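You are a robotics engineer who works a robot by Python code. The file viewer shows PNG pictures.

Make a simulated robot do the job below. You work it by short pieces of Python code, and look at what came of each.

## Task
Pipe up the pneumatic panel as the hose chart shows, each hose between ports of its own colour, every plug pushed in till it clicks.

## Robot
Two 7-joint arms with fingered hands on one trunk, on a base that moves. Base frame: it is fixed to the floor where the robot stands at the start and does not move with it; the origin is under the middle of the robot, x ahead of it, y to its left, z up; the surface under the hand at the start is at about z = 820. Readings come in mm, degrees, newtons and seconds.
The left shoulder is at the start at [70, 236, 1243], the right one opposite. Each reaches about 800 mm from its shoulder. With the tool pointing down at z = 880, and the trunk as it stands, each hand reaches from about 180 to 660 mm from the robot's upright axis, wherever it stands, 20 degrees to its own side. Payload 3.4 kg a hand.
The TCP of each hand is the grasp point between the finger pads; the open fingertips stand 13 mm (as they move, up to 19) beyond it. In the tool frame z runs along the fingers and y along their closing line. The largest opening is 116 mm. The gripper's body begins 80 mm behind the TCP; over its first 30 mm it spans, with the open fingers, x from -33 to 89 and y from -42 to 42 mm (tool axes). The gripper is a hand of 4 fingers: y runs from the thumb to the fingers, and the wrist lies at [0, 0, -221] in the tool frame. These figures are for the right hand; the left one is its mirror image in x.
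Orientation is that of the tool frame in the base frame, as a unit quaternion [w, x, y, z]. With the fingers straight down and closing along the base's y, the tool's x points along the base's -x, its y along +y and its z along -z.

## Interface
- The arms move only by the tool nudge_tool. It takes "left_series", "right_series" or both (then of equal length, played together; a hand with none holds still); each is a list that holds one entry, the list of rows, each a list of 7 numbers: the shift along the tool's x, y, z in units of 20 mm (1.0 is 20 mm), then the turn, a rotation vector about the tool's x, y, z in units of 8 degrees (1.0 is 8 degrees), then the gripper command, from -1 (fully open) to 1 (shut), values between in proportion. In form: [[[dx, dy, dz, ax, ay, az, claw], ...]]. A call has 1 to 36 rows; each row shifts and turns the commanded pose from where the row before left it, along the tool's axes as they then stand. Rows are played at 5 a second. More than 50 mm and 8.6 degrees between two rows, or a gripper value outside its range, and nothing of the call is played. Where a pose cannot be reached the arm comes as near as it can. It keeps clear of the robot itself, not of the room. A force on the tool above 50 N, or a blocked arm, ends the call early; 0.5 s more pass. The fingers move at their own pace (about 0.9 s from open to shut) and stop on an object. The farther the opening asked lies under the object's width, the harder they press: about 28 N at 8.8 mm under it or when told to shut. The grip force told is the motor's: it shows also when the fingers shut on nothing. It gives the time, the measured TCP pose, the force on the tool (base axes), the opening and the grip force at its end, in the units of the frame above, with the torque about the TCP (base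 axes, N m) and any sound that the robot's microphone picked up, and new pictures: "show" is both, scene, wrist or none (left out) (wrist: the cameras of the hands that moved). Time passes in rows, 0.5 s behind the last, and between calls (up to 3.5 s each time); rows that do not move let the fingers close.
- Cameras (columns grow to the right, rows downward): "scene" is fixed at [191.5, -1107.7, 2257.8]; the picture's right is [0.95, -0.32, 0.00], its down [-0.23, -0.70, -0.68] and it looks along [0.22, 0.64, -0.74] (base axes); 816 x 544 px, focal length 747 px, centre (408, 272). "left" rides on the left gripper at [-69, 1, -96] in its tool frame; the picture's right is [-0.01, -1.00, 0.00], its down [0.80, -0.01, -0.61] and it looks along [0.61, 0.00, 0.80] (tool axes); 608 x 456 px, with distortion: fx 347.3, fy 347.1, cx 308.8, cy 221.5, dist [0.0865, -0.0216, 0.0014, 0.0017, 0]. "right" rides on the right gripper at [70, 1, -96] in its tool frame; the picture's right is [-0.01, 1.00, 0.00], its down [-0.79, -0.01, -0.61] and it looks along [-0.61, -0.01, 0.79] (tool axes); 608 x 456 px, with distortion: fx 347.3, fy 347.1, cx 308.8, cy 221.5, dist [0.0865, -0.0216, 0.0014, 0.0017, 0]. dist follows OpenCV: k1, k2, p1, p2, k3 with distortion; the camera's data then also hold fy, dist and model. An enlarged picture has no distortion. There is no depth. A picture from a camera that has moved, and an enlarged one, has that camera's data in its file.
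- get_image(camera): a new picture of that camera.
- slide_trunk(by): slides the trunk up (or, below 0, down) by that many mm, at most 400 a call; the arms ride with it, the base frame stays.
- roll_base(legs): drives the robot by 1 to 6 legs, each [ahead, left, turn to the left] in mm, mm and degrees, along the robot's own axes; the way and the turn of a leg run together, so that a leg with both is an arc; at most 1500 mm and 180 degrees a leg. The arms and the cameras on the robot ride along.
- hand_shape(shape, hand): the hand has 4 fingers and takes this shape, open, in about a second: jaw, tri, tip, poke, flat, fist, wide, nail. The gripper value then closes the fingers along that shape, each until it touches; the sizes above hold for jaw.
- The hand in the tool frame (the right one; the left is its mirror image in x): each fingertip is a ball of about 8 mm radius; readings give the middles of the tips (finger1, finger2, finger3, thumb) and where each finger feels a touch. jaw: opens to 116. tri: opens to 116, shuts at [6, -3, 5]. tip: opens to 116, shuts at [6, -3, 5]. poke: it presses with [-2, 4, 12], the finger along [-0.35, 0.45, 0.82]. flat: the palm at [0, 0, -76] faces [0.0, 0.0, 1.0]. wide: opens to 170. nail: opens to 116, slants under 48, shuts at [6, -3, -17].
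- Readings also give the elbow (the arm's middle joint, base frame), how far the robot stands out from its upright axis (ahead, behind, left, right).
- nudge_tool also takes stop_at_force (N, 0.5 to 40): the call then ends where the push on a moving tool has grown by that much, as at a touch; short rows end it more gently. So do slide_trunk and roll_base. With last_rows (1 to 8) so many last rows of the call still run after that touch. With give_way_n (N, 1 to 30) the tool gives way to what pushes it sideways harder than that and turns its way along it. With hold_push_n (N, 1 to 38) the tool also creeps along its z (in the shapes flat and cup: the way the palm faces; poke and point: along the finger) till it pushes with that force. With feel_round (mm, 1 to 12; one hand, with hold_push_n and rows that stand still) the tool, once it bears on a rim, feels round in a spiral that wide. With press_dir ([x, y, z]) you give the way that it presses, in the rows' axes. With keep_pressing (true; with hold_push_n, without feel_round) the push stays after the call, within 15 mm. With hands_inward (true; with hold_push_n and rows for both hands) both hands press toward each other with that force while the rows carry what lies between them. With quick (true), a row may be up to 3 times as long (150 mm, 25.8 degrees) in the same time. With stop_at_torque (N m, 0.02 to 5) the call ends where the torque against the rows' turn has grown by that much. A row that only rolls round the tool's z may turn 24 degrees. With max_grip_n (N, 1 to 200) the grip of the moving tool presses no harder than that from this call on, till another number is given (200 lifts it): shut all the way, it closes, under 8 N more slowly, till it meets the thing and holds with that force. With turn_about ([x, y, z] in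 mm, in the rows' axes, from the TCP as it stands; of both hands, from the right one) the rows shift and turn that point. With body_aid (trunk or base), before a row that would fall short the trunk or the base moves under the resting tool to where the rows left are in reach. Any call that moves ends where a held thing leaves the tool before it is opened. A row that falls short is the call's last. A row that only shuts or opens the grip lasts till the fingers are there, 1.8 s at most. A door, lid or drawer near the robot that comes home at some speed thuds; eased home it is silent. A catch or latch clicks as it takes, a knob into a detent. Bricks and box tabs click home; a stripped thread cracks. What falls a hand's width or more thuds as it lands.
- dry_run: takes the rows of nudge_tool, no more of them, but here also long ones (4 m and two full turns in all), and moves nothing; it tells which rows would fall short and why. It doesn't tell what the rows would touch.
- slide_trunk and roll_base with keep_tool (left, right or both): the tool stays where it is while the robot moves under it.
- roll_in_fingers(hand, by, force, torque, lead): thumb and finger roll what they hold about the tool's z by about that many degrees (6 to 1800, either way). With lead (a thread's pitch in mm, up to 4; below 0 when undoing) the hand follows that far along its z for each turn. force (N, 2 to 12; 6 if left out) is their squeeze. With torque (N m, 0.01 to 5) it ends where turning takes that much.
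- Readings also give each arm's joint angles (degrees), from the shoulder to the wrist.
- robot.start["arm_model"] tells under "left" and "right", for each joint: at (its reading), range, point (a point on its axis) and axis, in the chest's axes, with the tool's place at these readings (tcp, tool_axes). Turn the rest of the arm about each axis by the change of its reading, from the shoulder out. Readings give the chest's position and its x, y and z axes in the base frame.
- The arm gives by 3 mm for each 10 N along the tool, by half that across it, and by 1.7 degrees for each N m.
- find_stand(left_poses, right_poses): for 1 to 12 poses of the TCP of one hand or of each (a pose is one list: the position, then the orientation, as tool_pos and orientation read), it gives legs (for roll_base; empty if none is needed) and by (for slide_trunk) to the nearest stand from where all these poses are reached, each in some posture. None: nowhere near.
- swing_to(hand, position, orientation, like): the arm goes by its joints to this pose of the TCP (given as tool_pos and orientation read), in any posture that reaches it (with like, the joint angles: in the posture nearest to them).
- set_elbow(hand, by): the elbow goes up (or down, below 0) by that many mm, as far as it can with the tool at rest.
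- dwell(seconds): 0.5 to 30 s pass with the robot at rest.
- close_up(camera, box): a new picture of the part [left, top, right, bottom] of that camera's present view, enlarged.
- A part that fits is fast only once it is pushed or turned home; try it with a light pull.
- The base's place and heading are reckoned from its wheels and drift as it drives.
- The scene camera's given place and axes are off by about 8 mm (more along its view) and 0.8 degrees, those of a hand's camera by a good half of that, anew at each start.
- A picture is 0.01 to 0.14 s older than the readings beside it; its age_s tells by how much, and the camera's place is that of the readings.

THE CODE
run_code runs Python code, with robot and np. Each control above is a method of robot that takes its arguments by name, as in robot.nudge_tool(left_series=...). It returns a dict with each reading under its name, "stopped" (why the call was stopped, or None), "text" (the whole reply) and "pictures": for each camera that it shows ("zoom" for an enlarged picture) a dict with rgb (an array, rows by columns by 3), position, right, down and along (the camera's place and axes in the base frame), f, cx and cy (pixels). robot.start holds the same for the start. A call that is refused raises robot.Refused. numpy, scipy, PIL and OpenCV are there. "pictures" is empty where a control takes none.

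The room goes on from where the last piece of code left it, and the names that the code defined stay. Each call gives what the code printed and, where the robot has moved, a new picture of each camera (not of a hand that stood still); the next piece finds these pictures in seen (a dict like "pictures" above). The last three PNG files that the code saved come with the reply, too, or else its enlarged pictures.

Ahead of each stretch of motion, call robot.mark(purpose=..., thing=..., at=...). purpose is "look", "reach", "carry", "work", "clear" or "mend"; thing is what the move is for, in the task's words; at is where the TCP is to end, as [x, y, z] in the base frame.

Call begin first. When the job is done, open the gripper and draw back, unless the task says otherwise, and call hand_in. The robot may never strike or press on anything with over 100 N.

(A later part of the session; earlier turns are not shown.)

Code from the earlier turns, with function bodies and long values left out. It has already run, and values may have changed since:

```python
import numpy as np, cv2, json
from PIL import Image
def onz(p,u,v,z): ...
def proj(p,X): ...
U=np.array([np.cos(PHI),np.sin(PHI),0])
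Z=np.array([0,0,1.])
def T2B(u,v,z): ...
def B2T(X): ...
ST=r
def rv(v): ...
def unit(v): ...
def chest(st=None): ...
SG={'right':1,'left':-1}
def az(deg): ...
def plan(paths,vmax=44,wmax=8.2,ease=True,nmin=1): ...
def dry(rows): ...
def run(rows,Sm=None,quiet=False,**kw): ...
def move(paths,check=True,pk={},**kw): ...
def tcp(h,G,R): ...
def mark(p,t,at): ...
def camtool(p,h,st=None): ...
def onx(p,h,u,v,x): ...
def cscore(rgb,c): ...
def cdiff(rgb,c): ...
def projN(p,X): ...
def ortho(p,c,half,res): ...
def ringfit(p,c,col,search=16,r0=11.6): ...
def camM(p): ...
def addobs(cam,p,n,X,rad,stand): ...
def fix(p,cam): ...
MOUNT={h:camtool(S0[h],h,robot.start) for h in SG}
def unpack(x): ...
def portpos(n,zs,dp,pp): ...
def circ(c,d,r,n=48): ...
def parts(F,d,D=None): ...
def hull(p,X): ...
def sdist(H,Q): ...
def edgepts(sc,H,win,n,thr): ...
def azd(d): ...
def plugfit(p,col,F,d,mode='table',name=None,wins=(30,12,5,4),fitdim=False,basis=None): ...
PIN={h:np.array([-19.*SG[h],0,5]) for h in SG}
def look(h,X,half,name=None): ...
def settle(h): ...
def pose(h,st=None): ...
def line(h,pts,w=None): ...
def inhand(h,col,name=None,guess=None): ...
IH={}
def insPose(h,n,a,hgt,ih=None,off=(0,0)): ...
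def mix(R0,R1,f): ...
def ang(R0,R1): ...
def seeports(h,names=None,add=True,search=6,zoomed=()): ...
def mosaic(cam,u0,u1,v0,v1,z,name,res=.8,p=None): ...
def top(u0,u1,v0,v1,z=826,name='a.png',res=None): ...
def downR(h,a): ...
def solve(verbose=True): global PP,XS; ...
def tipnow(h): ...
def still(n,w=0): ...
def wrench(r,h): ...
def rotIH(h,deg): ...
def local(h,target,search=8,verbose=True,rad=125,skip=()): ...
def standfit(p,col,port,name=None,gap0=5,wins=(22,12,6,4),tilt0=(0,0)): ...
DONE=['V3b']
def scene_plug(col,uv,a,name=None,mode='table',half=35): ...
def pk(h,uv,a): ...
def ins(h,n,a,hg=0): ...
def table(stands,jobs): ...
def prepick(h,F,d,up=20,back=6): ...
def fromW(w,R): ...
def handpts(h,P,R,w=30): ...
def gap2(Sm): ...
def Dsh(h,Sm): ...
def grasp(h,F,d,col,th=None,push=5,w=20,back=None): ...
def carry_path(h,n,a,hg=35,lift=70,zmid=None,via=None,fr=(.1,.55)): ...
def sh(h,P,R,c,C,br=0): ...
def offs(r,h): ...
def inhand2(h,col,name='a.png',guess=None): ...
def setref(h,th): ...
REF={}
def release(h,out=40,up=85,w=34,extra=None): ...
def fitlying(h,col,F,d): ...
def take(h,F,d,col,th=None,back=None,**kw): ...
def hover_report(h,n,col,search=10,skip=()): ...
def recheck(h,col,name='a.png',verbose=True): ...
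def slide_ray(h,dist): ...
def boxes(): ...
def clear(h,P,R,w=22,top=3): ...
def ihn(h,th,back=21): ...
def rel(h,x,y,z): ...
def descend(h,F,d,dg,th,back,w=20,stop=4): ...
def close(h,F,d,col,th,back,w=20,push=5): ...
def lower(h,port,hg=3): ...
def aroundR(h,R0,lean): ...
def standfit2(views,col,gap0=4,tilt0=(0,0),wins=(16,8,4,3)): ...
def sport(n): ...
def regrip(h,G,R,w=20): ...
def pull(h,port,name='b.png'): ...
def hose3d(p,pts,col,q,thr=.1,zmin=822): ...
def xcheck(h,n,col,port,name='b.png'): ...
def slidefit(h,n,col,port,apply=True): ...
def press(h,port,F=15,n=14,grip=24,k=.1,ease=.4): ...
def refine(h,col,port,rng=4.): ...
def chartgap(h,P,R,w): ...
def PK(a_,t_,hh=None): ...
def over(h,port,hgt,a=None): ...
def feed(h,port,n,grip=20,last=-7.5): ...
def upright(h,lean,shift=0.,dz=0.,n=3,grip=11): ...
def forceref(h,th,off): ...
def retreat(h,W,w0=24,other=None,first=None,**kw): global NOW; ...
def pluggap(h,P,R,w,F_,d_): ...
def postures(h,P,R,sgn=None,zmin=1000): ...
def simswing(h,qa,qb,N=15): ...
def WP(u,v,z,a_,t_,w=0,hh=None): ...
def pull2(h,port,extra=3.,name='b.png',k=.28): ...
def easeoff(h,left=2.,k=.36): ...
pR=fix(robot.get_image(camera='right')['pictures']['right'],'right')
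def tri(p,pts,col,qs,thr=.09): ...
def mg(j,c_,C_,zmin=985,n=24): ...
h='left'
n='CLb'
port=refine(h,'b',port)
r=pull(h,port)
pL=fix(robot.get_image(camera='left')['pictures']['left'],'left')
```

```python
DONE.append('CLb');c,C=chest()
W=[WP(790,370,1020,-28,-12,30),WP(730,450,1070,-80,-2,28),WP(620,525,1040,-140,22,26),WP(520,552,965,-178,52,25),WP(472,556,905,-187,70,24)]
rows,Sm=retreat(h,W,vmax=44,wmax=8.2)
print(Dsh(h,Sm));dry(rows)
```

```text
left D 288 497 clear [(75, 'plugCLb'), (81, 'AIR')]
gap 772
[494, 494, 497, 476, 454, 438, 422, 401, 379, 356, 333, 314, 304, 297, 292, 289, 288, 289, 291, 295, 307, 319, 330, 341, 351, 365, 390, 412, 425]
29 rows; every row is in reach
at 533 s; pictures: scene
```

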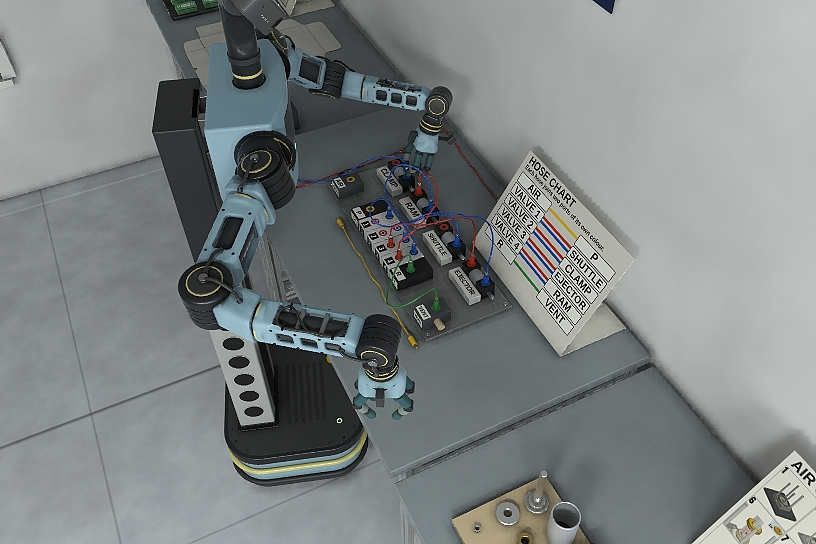

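```python
mark('reach','loose plug of the blue hose from CLAMP',Sm[h][0][-1])
r=run(rows,Sm);print(B2T(np.array(ST['left_elbow'])))
```

```text
t 540.3 stopped: None
  left T [468.3 554.7 927.1] F [-0.6, -0.2, 0.1] M [0.01, 0.05, 0.02] w 25.1 g 0.0 q [27.7, 76.8, -84.0, 99.0, 103.8, -98.3, -61.4]
  * left joints allow a turn about the tool's z of : [110.0, -230.0]
  err left [-2.9 -4.7  3. ] 0.2
[ 548.2  663.2 1245.8]
at 540 s; pictures: scene, left
```

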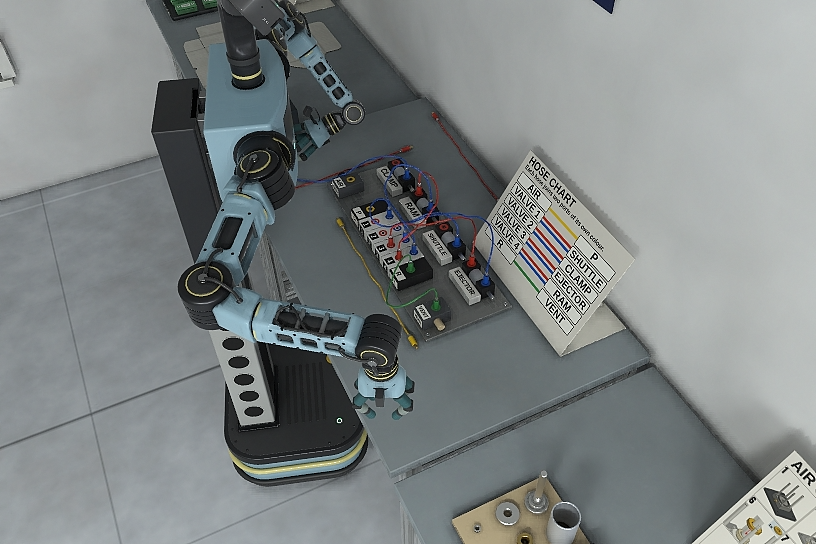

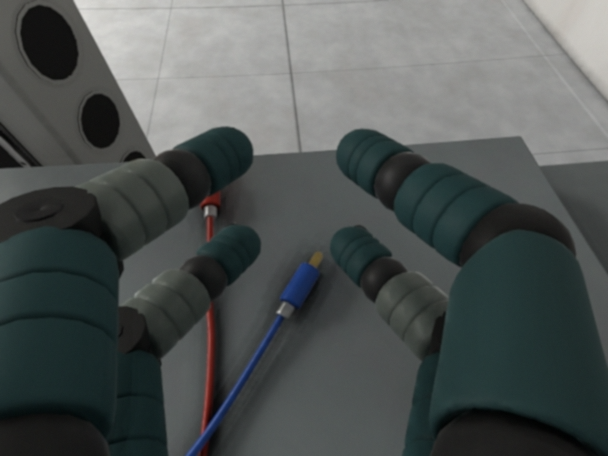

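```python
p=fix(seen['left'],'left');F=onz(p,311,267,826);d=unit(F-onz(p,290,303,826));print(B2T(F),azd(d))
F,d=fitlying(h,'b',F,d)
for uv in[(212,230),(211,300),(208,400),(205,450)]:print('red',B2T(onz(p,*uv,822)))
for a_ in(145,150,155,160):
    Rp=PK(a_,75);G=F-20.5*d;G[2]=828.5;T0=tcp(h,G,Rp);print(a_,clear(h,T0,Rp,20,3),B2T(T0-221*Rp[:,2]),mg((h,T0,Rp),c,C,975,48))
```

```text
[440.4 562.3 826. ] 144.9261695857093
  table [441.3 561.8 826. ] 143.9 (100, 35)
  free5 [441.4 561.8 826.4] 143.6 pitch 1.7 (102, 35)
  free  [441.7 561.7 826.8] 143.9 (102, 34)
red [404.  499.9 822. ]
red [452.9 500.9 822. ]
red [505.2 501.7 822. ]
red [525.6 501.4 822. ]
145 [(-14, 'AIR', 52), (-8, 'airknob', 50), (2, 'plate', 48)] [632.9 427.3 905.3] 22
150 [(-13, 'AIR', 52), (-8, 'airknob', 50), (2, 'plate', 48)] [642.9 443.  905.3] 23
155 [(-8, 'AIR', 52), (-3, 'airknob', 50), (7, 'plate', 49)] [651.5 459.5 905.3] 23
160 [(3, 'AIR', 52), (3, 'airknob', 51), (14, 'plate', 49)] [658.6 476.7 905.3] 24
at 540 s; pictures: a.png
```

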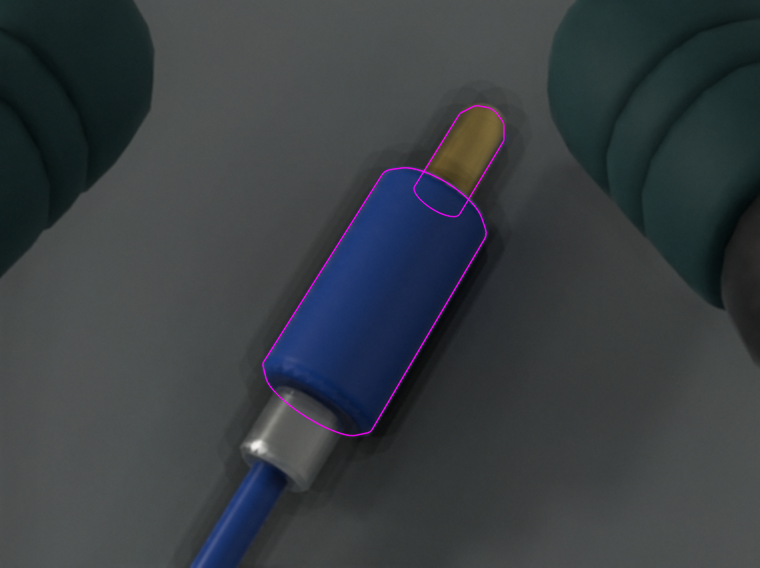

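```python
sh_=T2B(-2.5,-7,0)-T2B(0,0,0)
for t_ in(75,73,71,69):
  for a_ in(156,159,162,165):
    Rp=PK(a_,t_);G=F-20.5*d;G[2]=827.5;T0=tcp(h,G,Rp);print(t_,a_,clear(h,T0-sh_,Rp,20,3))
```

```text
75 156 [(-3, 'AIR', 52), (0, 'airknob', 51), (12, 'plate', 49)]
75 159 [(5, 'AIR', 52), (5, 'airknob', 51), (17, 'CLlabel', 52)]
75 162 [(11, 'airknob', 51), (14, 'AIR', 52), (18, 'plate', 46)]
75 165 [(18, 'airknob', 51), (20, 'plate', 46), (23, 'AIR', 52)]
73 156 [(3, 'AIR', 52), (6, 'airknob', 51), (15, 'plate', 49)]
73 159 [(10, 'AIR', 52), (10, 'airknob', 51), (20, 'plate', 46)]
73 162 [(16, 'airknob', 51), (18, 'AIR', 52), (21, 'plate', 46)]
73 165 [(22, 'airknob', 51), (23, 'plate', 46), (27, 'AIR', 52)]
71 156 [(9, 'AIR', 52), (10, 'airknob', 50), (19, 'plate', 49)]
71 159 [(15, 'AIR', 52), (15, 'airknob', 50), (23, 'plate', 46)]
71 162 [(20, 'airknob', 50), (23, 'AIR', 52), (24, 'plate', 46)]
71 165 [(26, 'airknob', 50), (26, 'plate', 46), (31, 'AIR', 52)]
69 156 [(15, 'AIR', 52), (15, 'airknob', 50), (23, 'plate', 48)]
69 159 [(19, 'airknob', 50), (21, 'AIR', 52), (27, 'plate', 46)]
69 162 [(24, 'airknob', 50), (28, 'AIR', 52), (28, 'plate', 46)]
69 165 [(29, 'airknob', 50), (29, 'plate', 46), (35, 'AIR', 52)]
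at 540 s; pictures: none, as the robot has not moved
```

```python
th=np.radians(73.5);dg=az(161);Rp=PK(161,73.5);d=unit(d*[1,1,0]);F[2]=826.
G=F-20.5*d+2.5*Z;T0=tcp(h,G,Rp)
rows,Sm=plan({h:[(T0+22*Z-4*dg,Rp,23)]},vmax=30)
if dry(rows):
    mark('reach','loose plug of the blue hose from CLAMP',T0)
    r=run(rows,Sm,quiet=True);print(r['left_ft_force'])
    F,d=fitlying(h,'b',F,d);F[2]=np.clip(F[2],825,826.5)
    r=descend(h,F,d,dg,th,20.5,w=20)
    F2,d2=fitlying(h,'b',F,d)
```

```text
2 rows; every row is in reach
  err left [-0.1  1.6 -0.1] 0.2
[-0.2, 0.0, 0.6]
  table [440.5 562.  826. ] 143.6 (83, 33)
  free5 [440.8 561.9 826.5] 143.5 pitch 0.7 (85, 34)
  free  [441.  561.8 826.8] 143.7 (87, 33)
  pinch err [ 0.4  0.9 -0.8] [0.7, 0.2, 0.0] [0.04, -0.02, 0.02] None None
  table [441.9 562.5 826.5] 144.6 (67, 26)
  free5 [440.2 563.2 824.3] 143.7 pitch 1.6 (74, 32)
  free  [440.9 562.9 825.2] 144.1 (72, 31)
at 543 s; pictures: scene, left, a.png
```

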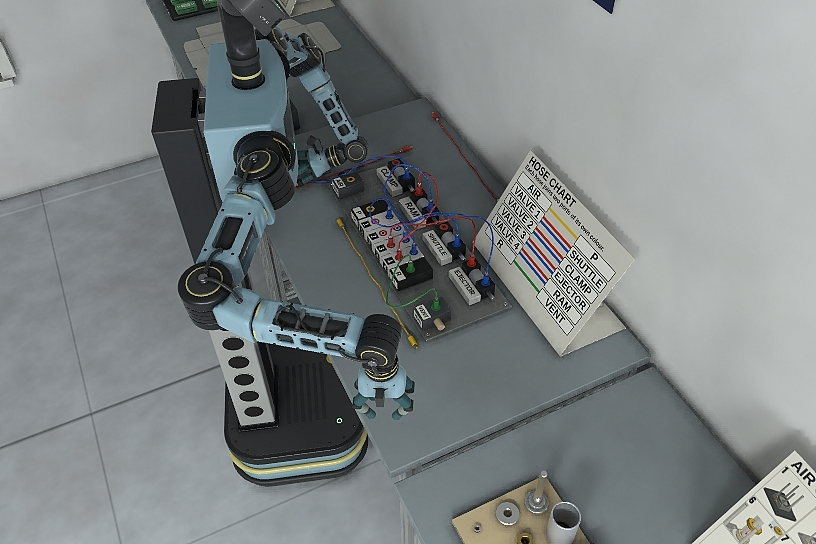

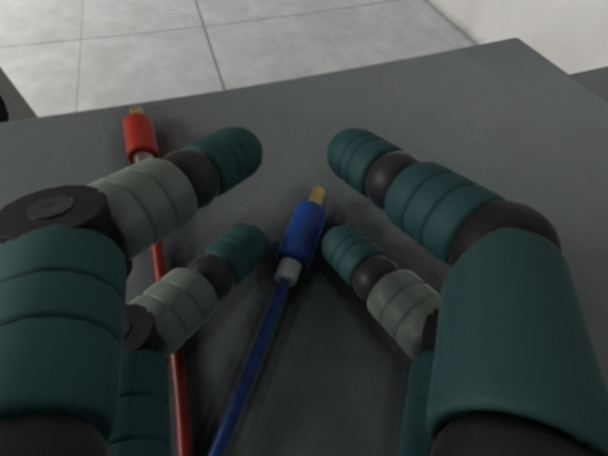

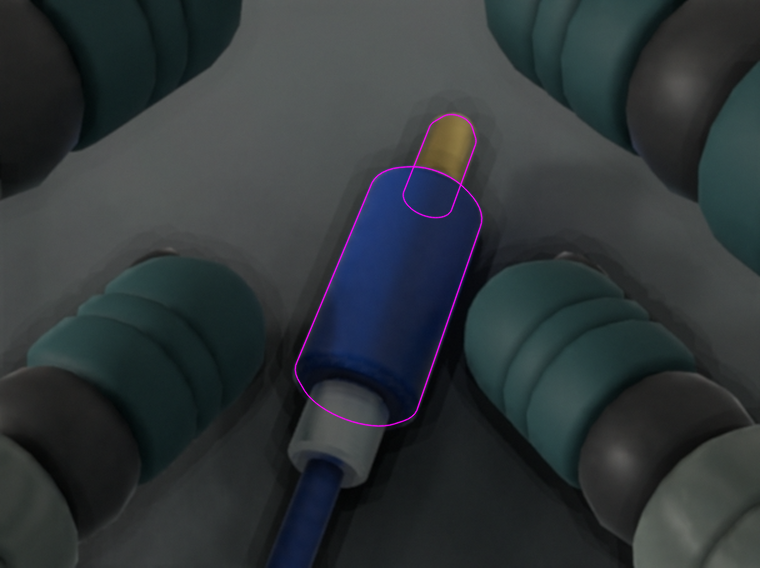

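```python
Fc=T2B(441.2,562.7,825.7)
r=close(h,Fc,d2,'b',th,19.0,w=20)
```

```text
t 544.9 stopped: None
  left T [456.2 553.5 846.2] F [0.5, -1.9, 2.7] M [-0.09, 0.02, -0.01] w 0.0 g 11.7 q [27.1, 57.2, -91.0, 79.9, 93.7, -99.1, -67.0]
  * left_mean force : [0.3, -1.01, 3.85]
  * left_touch : [None, [19.8, 9.6, 6.2], [19.2, -4.5, 6.5], None]
  * right_mean force : [-0.11, -0.02, 0.09]
  * left joints allow a turn about the tool's z of : [100.0, -240.0]
  touch offset -0.5 -> axis offset -1.2 (toward camera +), z 6.3, sep 11.8
  pinch [455.7 551.  826.6] behind by lying fit 18.6, above axis 0.9 [[-18.4, 7.3, 4.1], [19.3, 13.6, 5.1], [19.3, -10.1, 4.3], [-20.0, -4.6, 3.5]]
in hand F [12.1 -1.3 21.3] theta 80.7 yaw -5.7 pinch behind 17.2 off-axis [ 4.1 -0.4  0.6] (65, 14)
  ref [13.4 -1.4 23.1] theta 77.1 offset 1.5 behind 18.9
at 545 s; pictures: scene, left, a.png
```

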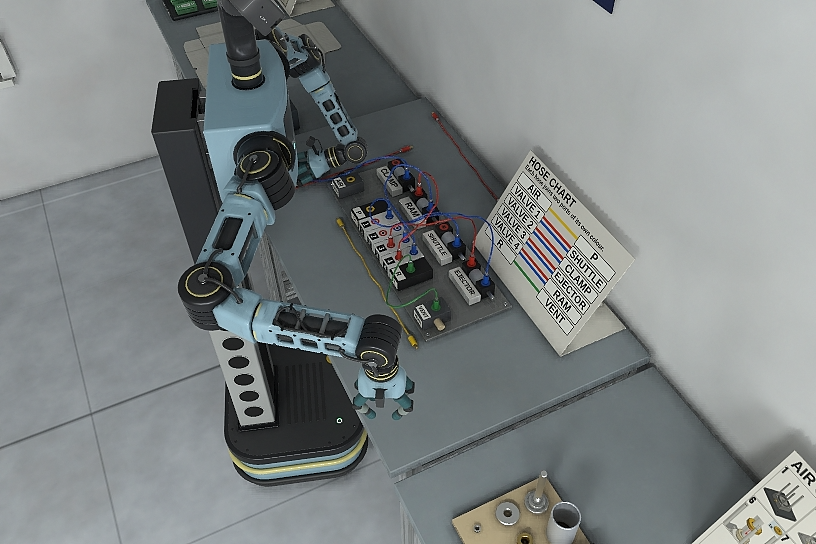

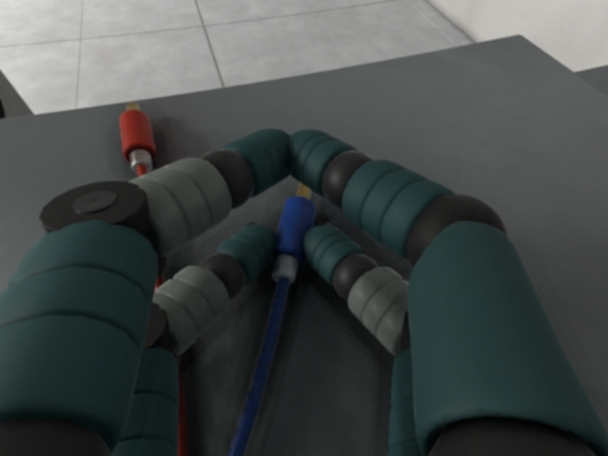

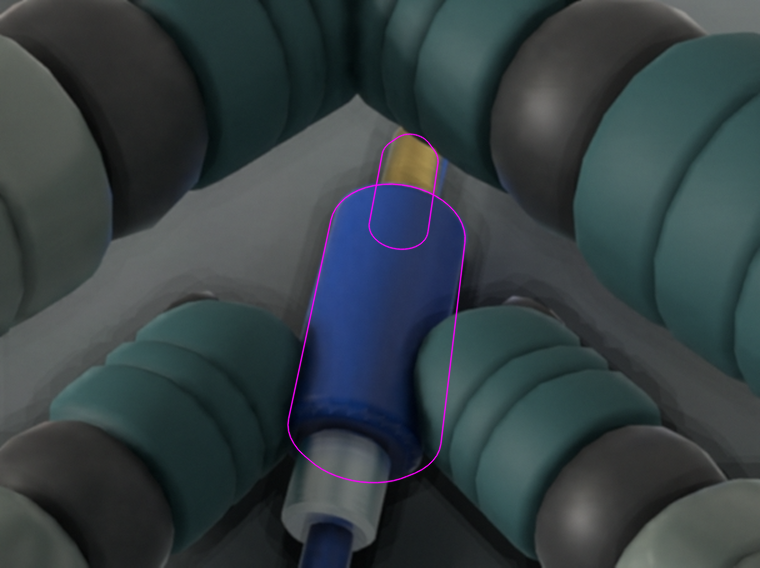

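```python
forceref(h,th,-1.2);refit_flat(h,'b');REF[h]=IH[h];refit_flat(h,'b');REF[h]=IH[h];print(IH[h],np.degrees(np.arcsin(IH[h][1][1])),(IH[h][0]-PIN[h])@IH[h][1])
qS=look('scene',T2B(690,250,920),170,'b.png')
```

```text
ref [14.5 -1.4 24.6] behind 20.1
  recheck: pitch -0.0 lateral 1.4 yaw -4.8 axial 1.1 67 15
  recheck: pitch -0.0 lateral -0.0 yaw 0.2 axial -0.0 67 17
(array([14.2, -1.6, 25.4]), array([-0.3, -0.2,  0.9])) -10.02531651504497 20.90703909605
at 545 s; pictures: a.png, b.png
```

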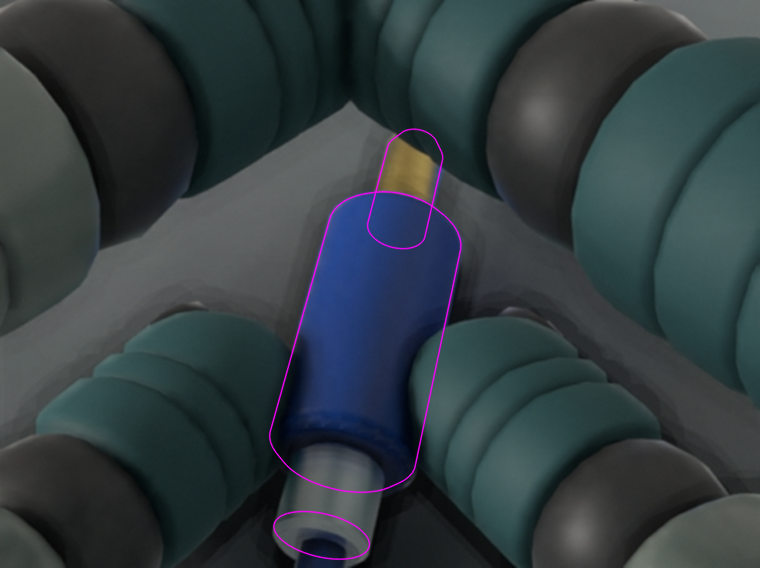

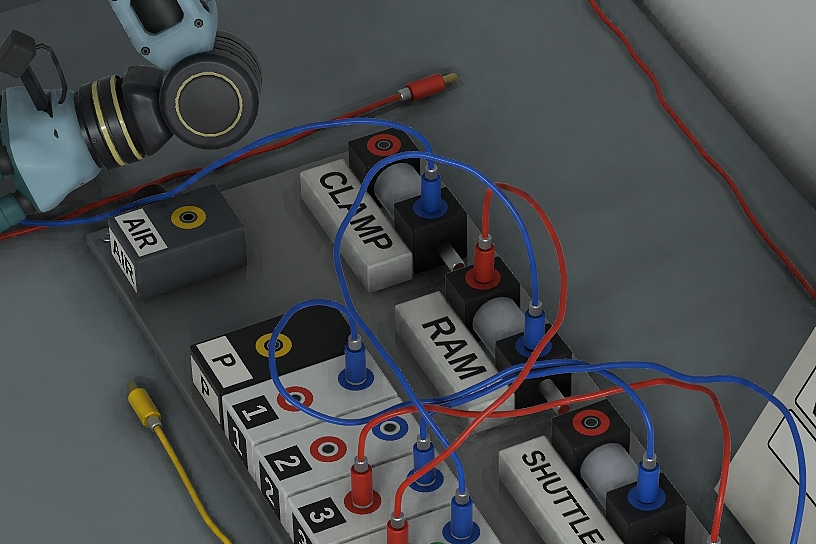

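```python
n='V2b';P0,R0=pose(h);NOW={k:pose(k) for k in SG};c,C=chest()
W=[(P0+14*Z-4*dg,R0,0),WP(490,540,905,-196,64),WP(560,490,1020,-170,36),WP(640,390,1090,-115,6),WP(668,270,1105,-55,-12),WP(660,180,1075,-5,-17)]
rows,Sm=plan({h:W},vmax=38,wmax=7.8)
print(Dsh(h,Sm));print([clear(h,p,r,10,1)[0][:2] for p,r in zip(*Sm[h][:2])][:6])
print([int(np.linalg.norm(p+r@PIN[h]-PP['CLb']-36*Z)) for p,r in zip(*Sm[h][:2])])
if dry(rows):
    mark('carry','blue hose plug to valve 2 blue port',PP[n]+90*Z)
    r=run(rows,Sm);print(B2T(np.array(ST['left_elbow'])));offs(r,h)
    recheck(h,'b','a.png');qS=look('scene',T2B(690,200,950),170,'b.png')
```

```text
[479, 462, 425, 392, 364, 340, 318, 299, 284, 275, 265, 255, 246, 238, 230, 225, 226, 238, 253, 270, 288, 307, 326, 343, 358, 370, 381, 391, 399, 406, 411, 413]
[(8, 'AIR'), (23, 'airknob'), (54, 'airknob'), (76, 'AIR'), (93, 'AIR'), (114, 'AIR')]
[366, 356, 336, 317, 302, 289, 278, 269, 260, 252, 245, 238, 233, 229, 225, 222, 220, 218, 217, 217, 218, 221, 226, 231, 237, 243, 248, 252, 256, 259, 262, 264]
31 rows; left hand would fall short: row 15 (row 15: joint 4 at its end (1 is at the shoulder); short by 16.0 mm and 8.0 degrees; another posture of the arm reaches the last pose; with body_aid the robot looks for a place from which the rows are in reach)
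at 545 s; pictures: scene
```

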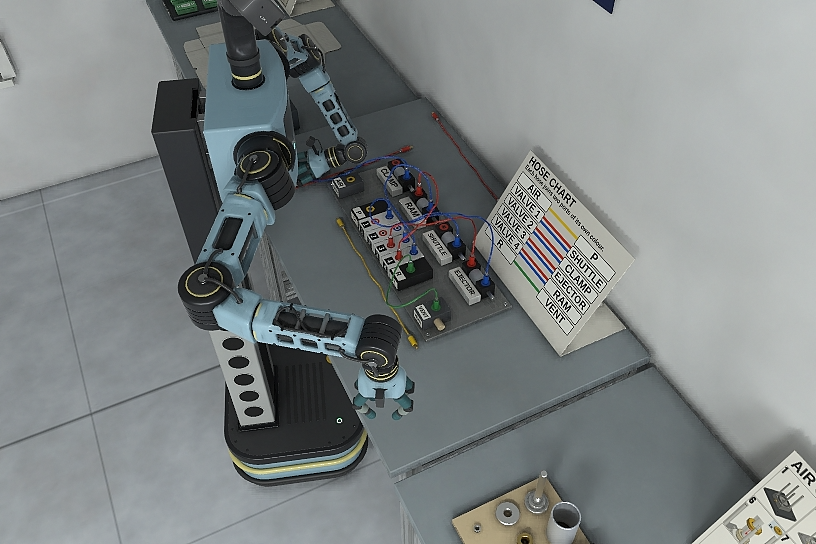

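```python
W=[(P0+14*Z-4*dg,R0,0),WP(495,540,900,-196,64),WP(590,495,1000,-170,38),WP(685,390,1075,-115,8),WP(685,270,1100,-55,-12),WP(660,180,1075,-5,-17)]
rows,Sm=plan({h:W},vmax=38,wmax=7.8)
print(Dsh(h,Sm))
if dry(rows):
    mark('carry','blue hose plug to valve 2 blue port',PP[n]+90*Z)
    r=run(rows,Sm);print(B2T(np.array(ST['left_elbow'])));offs(r,h)
    recheck(h,'b','a.png');qS=look('scene',T2B(690,200,950),170,'b.png')
```

```text
[479, 462, 428, 399, 380, 364, 350, 337, 327, 321, 314, 307, 300, 292, 283, 274, 272, 279, 287, 299, 312, 327, 342, 358, 372, 383, 393, 400, 406, 410, 412, 413]
31 rows; every row is in reach
t 552.3 stopped: None
  left T [ 682.1  181.4 1072.6] F [-0.2, 0.0, -0.2] M [-0.04, -0.02, -0.01] w 0.0 g 11.7 q [77.7, 33.3, -82.7, 100.8, 96.9, -95.5, 171.0]
  * left_touch : [None, [18.5, 8.2, 4.9], [19.0, -5.4, 4.6], None]
  * left joints allow a turn about the tool's z of : [340.0, 0.0]
  err left [ 0.7  4.8 -2.5] 0.6
[ 690.1  475.6 1277.5]
  touch offset 0.2 -> axis offset 0.6 (toward camera +), z 4.8, sep 11.1
  recheck: pitch 1.8 lateral -0.3 yaw 5.6 axial 0.3 65 25
at 552 s; pictures: scene, left, a.png, b.png
```

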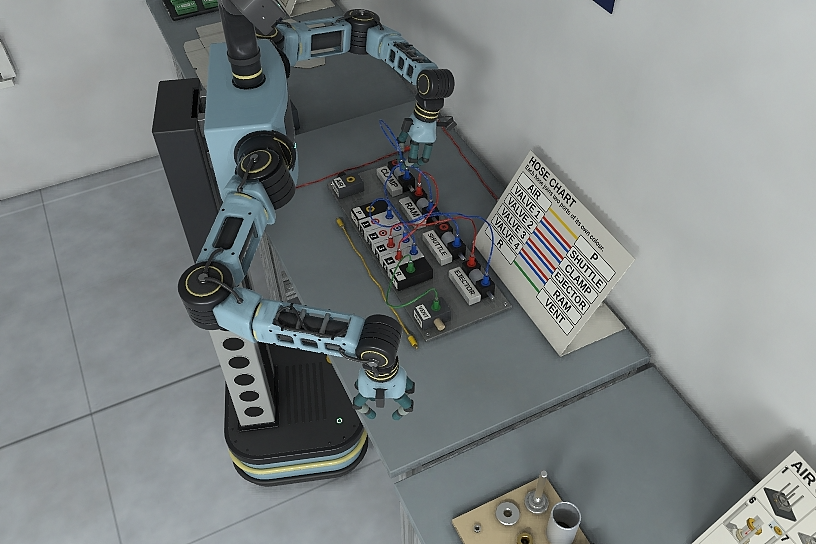

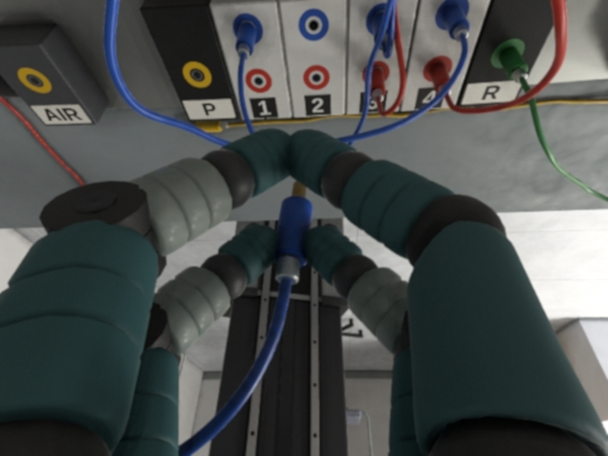

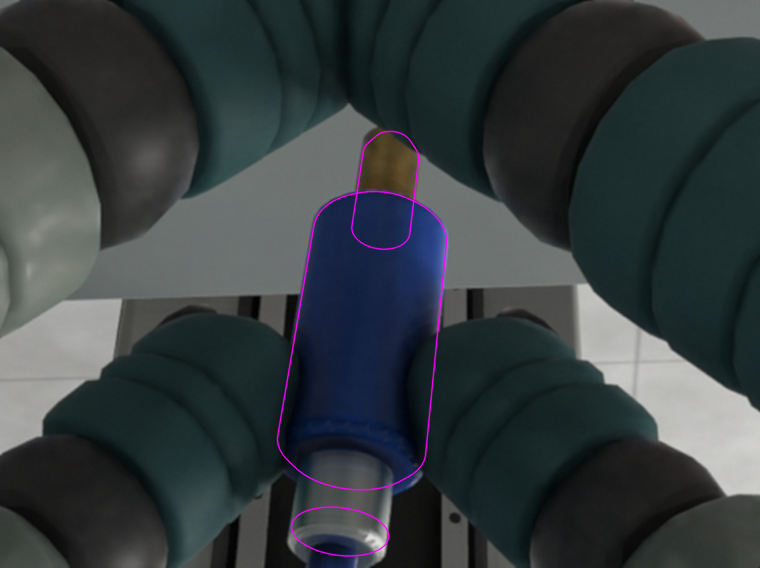

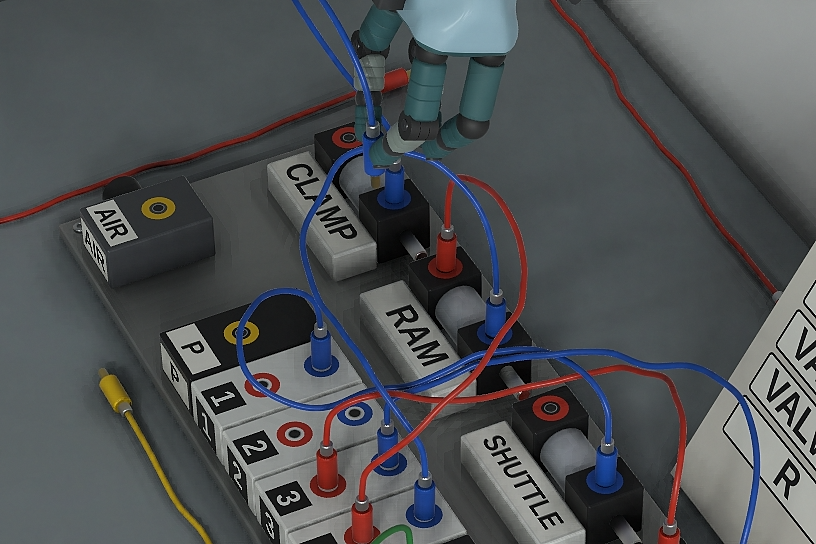

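```python
port=local(h,n,search=12,skip=tuple(DONE),rad=140);print(B2T(port))
pL2=fix(robot.get_image(camera='left')['pictures']['left'],'left')
tri(qS,[(410,435),(385,395),(350,350),(320,300),(304,250),(315,195),(345,155),(420,157),(465,190),(492,240)],'b',[pL2,pL])
print();tri(qS,[(365,480),(385,455),(430,410),(470,370),(505,325),(523,280),(518,225),(495,190)],'r',[pL2,pR])
print();tri(qS,[(305,295),(270,292),(245,315),(240,350),(255,385),(300,406),(350,400),(420,385)],'b',[pL2,pL])
print(B2T(pL2['position']))
```

```text
local shift [-0.7 -2.1 -1.7] rot [-0.  0. -0.] [('V1r', 72, 0.1, 11.4), ('V2r', 72, 0.2, 11.41), ('V2b', 72, 0.0, 11.38)]
[640.8 179.2 867.2]
  (410, 435) [[635, 89, 932]] [[572, -36, 1069]]
  (385, 395) [[643, 140, 918], [627, 108, 952]] [[567, -17, 1085]]
  (350, 350) [[624, 149, 956], [620, 141, 964]] []
  (320, 300) [[641, 228, 926]] []
  (304, 250) [[612, 185, 1013]] []
  (315, 195) [[668, 292, 954], [654, 259, 984], [623, 191, 1047]] []
  (345, 155) [[645, 195, 1066]] [[720, 356, 920]]
  (420, 157) [[697, 198, 1043]] [[773, 351, 903]]
  (465, 190) [[717, 178, 1025], [706, 158, 1044], [701, 147, 1054]] [[714, 173, 1030]]
  (492, 240) [[712, 134, 1021], [708, 127, 1028]] [[717, 143, 1012]]

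  (365, 480) [[599, 78, 920]] [[601, 82, 915]]
  (385, 455) [[620, 94, 917], [611, 74, 939]] [[610, 73, 940]]
  (430, 410) [[638, 69, 969]] [[637, 67, 971]]
  (470, 370) [[665, 70, 989]] [[695, 126, 929], [639, 22, 1040]]
  (505, 325) [[695, 83, 1001]] [[696, 86, 998], [678, 53, 1033], [649, 0, 1088]]
  (523, 280) [] []
  (518, 225) [[716, 111, 1049]] []
  (495, 190) [[723, 151, 1043], [717, 142, 1052], [711, 129, 1064]] []

  (305, 295) [[631, 229, 934]] []
  (270, 292) [] []
  (245, 315) [] []
  (240, 350) [] []
  (255, 385) [] []
  (300, 406) [[587, 144, 929]] []
  (350, 400) [[620, 143, 921], [610, 120, 945]] []
  (420, 385) [[663, 133, 924], [647, 101, 958]] [[597, 2, 1063]]
[ 772.1  170.8 1140.9]
at 552 s; pictures: 2460_zoom.png, 2462_zoom.png, 2464_zoom.png
```

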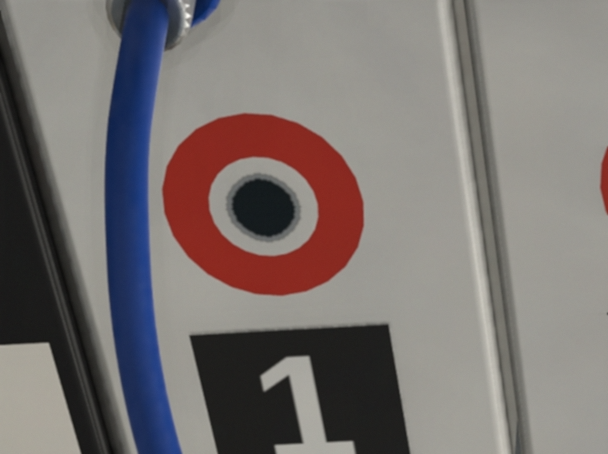

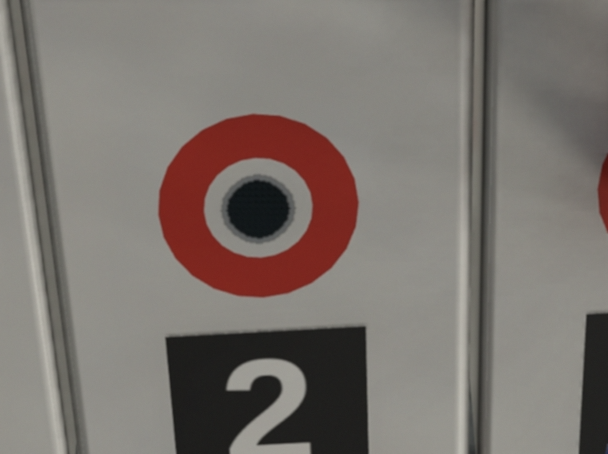

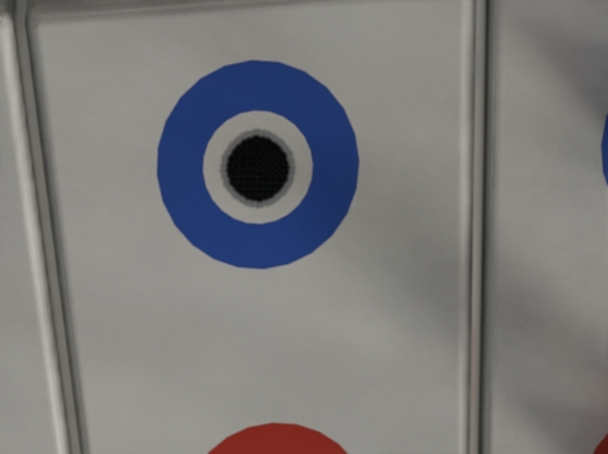

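```python
REF[h]=IH[h]
Pi,Ri=insPose(h,n,-10,36);Pi=Pi+(port-PP[n])
W=[(Pi+12*U+62*Z,Ri,0),(Pi+3*U+18*Z,Ri,0),(Pi,Ri,0)]
rows,Sm=plan({h:W},vmax=24)
print([clear(h,p,r,10,1)[0][:2] for p,r in zip(*Sm[h][:2])])
if dry(rows):
    r=run(rows,Sm);offs(r,h)
    port_hi=port;port=hover_report(h,n,'b');qS=look('scene',T2B(690,200,950),130,'b.png')
```

```text
[(156, 'plugRAMb'), (146, 'plugRAMb'), (127, 'plugV3b'), (107, 'plugV3b'), (87, 'plugV3b'), (68, 'plugV3b'), (50, 'plugV3b'), (37, 'plugV3b'), (32, 'plugV3b')]
8 rows; every row is in reach
t 554.5 stopped: None
  left T [665.4 170.7 938.1] F [1.0, 0.6, -0.5] M [-0.02, 0.0, 0.0] w 0.0 g 11.8 q [67.7, 24.6, -93.9, 91.9, 81.9, -85.5, 166.5]
  * left_touch : [None, [19.4, 8.3, 5.0], [19.2, -4.4, 5.2], None]
  * left joints allow a turn about the tool's z of : [330.0, 0.0]
  err left [ 3.6 -2.1 -1.8] 0.5
  touch offset -0.3 -> axis offset -0.7 (toward camera +), z 5.1, sep 11.1
  recheck: pitch 0.2 lateral -0.2 yaw 0.9 axial 0.1 66 26
  local shift [ 2.  -2.9 -4. ] rot [0. 0. 0.] [('V2b', 31, 0.1, 11.36)]
  port - tip [ -0.9   1.3 -36.3] dir [   0.3    1.1 -100. ]
at 554 s; pictures: scene, left, a.png, b.png
```

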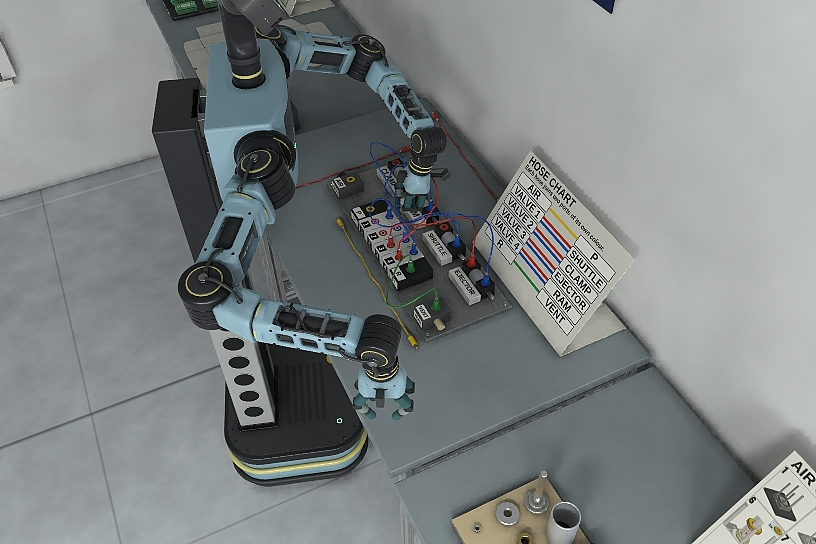

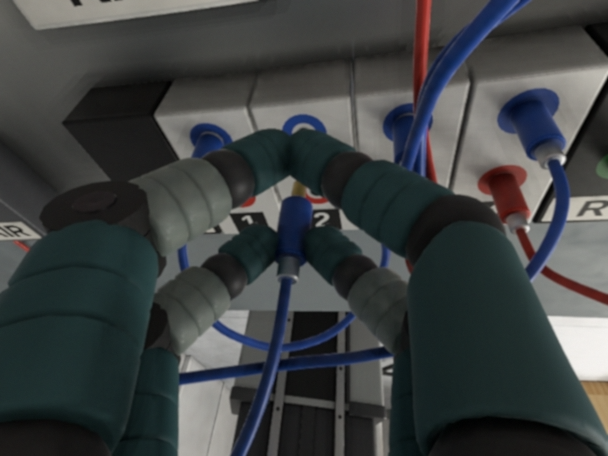

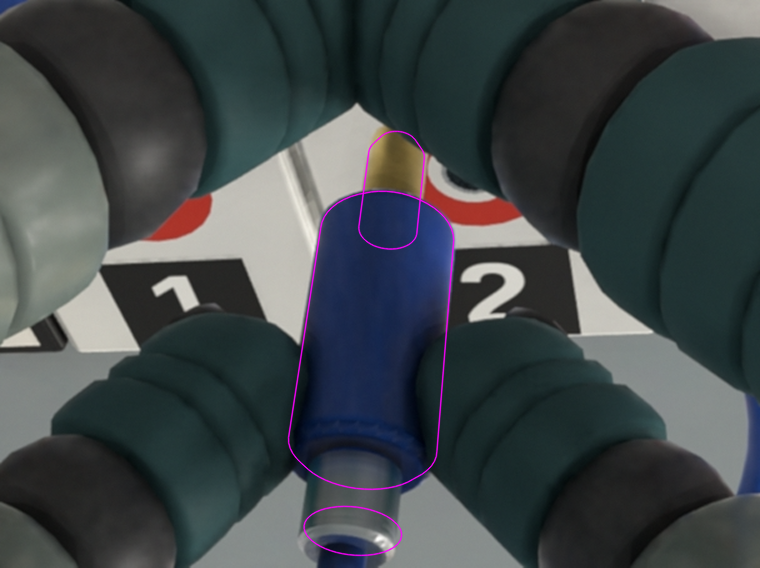

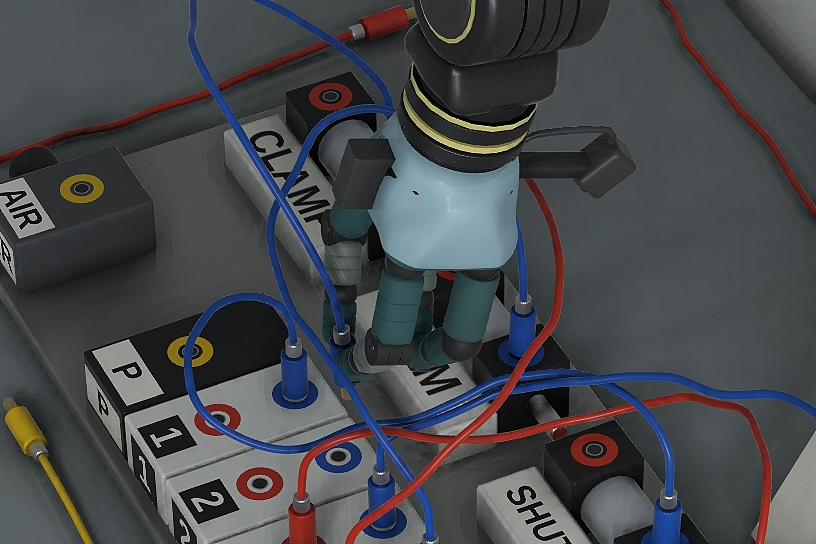

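```python
slide_ray(h,-1.5)
r=lower(h,port,6);offs(r,h)
port=refine(h,'b',port)
s_=slidefit(h,n,'b',port,apply=False);print('lean',np.degrees(np.arccos(-pose(h)[1][2,2])),B2T(port-tipnow(h)[0]),ST['left_joint angles'])
```

```text
err left [-2.3  1.2  2.1] 0.3
  port - tip [ 2.4 -1.4 -8.2] [-0.1, 0.1, -0.1]
  touch offset 0.2 -> axis offset 0.6 (toward camera +), z 5.3, sep 11.1
  ring shift u -0.8 v 1.7, area 15 mm2, spread u 1.1 v 1.1
  slide -2.6 (range -3.0..-2.2)
lean 15.27457319116703 [ 1.6  0.3 -8.2] [66.0, 23.9, -96.6, 89.3, 80.8, -81.7, 165.1]
at 556 s; pictures: scene, left, b.png, a.png
```

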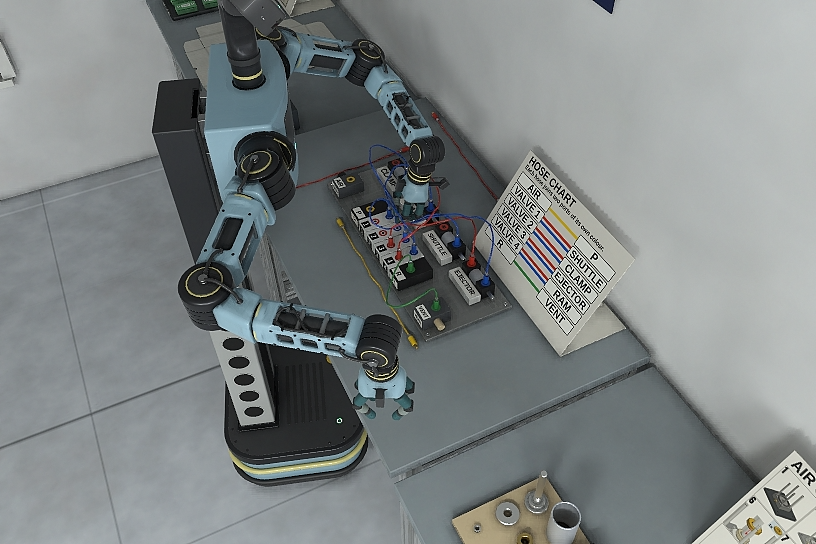

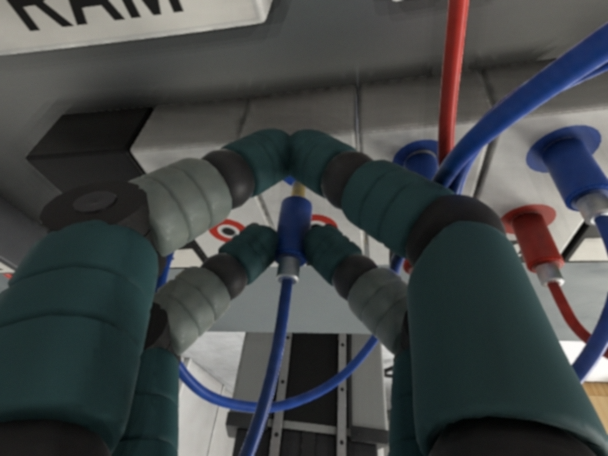

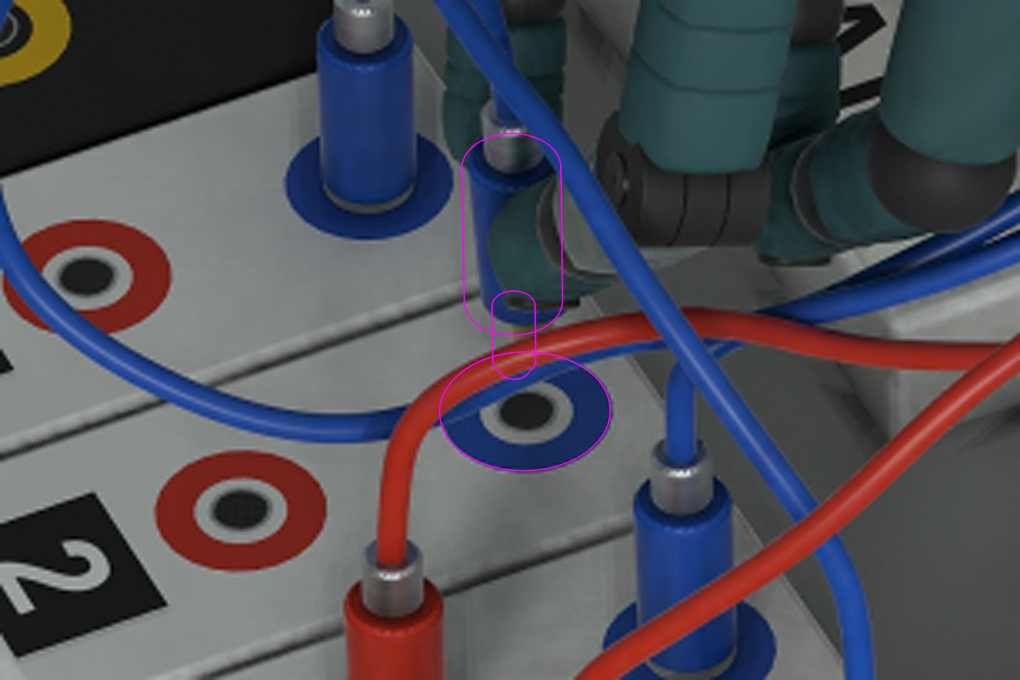

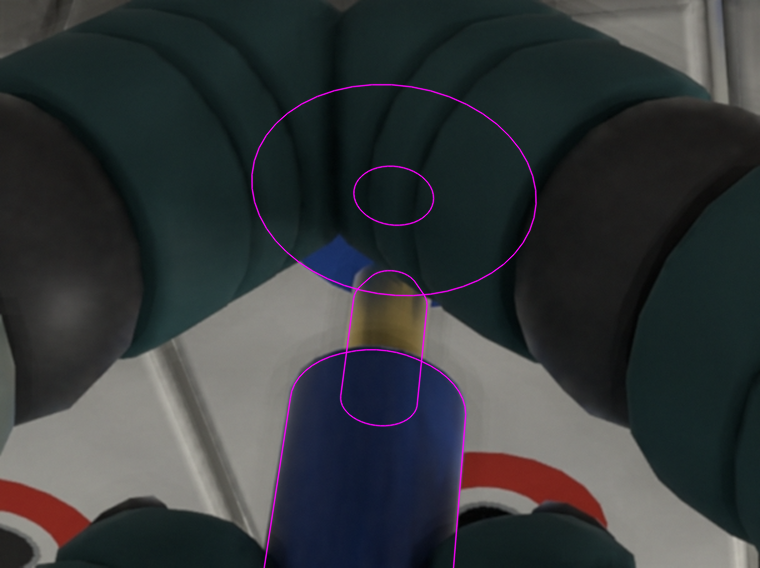

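```python
def pitchIH(h,deg):
    Ft,dt=IH[h];piv=Ft-((Ft-PIN[h])@dt)*dt;Q=rv(np.array([0,np.radians(deg)*SG[h],0]));IH[h]=(piv+Q@(Ft-piv),Q@dt)
IH0=IH[h]
Ft0,dt0=IH[h];pitchIH(h,4);Ft1,dt1=IH[h]
# keep the front face on its camera ray
w=unit(Ft0-MOUNT[h][0]);IH[h]=(Ft0-2.4*w,dt1)
print(B2T(tipnow(h)[1])*100,B2T(port-tipnow(h)[0]))
xcheck(h,n,'b',port)
q=look(h,port+5*Z,62);im=cv2.resize(q['rgb'],None,fx=1.6,fy=1.6,interpolation=cv2.INTER_CUBIC)
for m in('V1r','V2r','V2b','V3b','V4b','V4r'):
    for rr in(11.4,3.4):
        H=hull(q,circ(PP[m]+port-PP[n],Z,rr));cv2.polylines(im,[np.round((H+.5)*1.6*16-8).astype(np.int32)],True,(0,255,0),1,cv2.LINE_AA,4)
Image.fromarray(im).save('c.png')
```

```text
[  6.7  -0.8 -99.8] [-1.   1.  -9.8]
at 556 s; pictures: b.png, a.png, c.png
```

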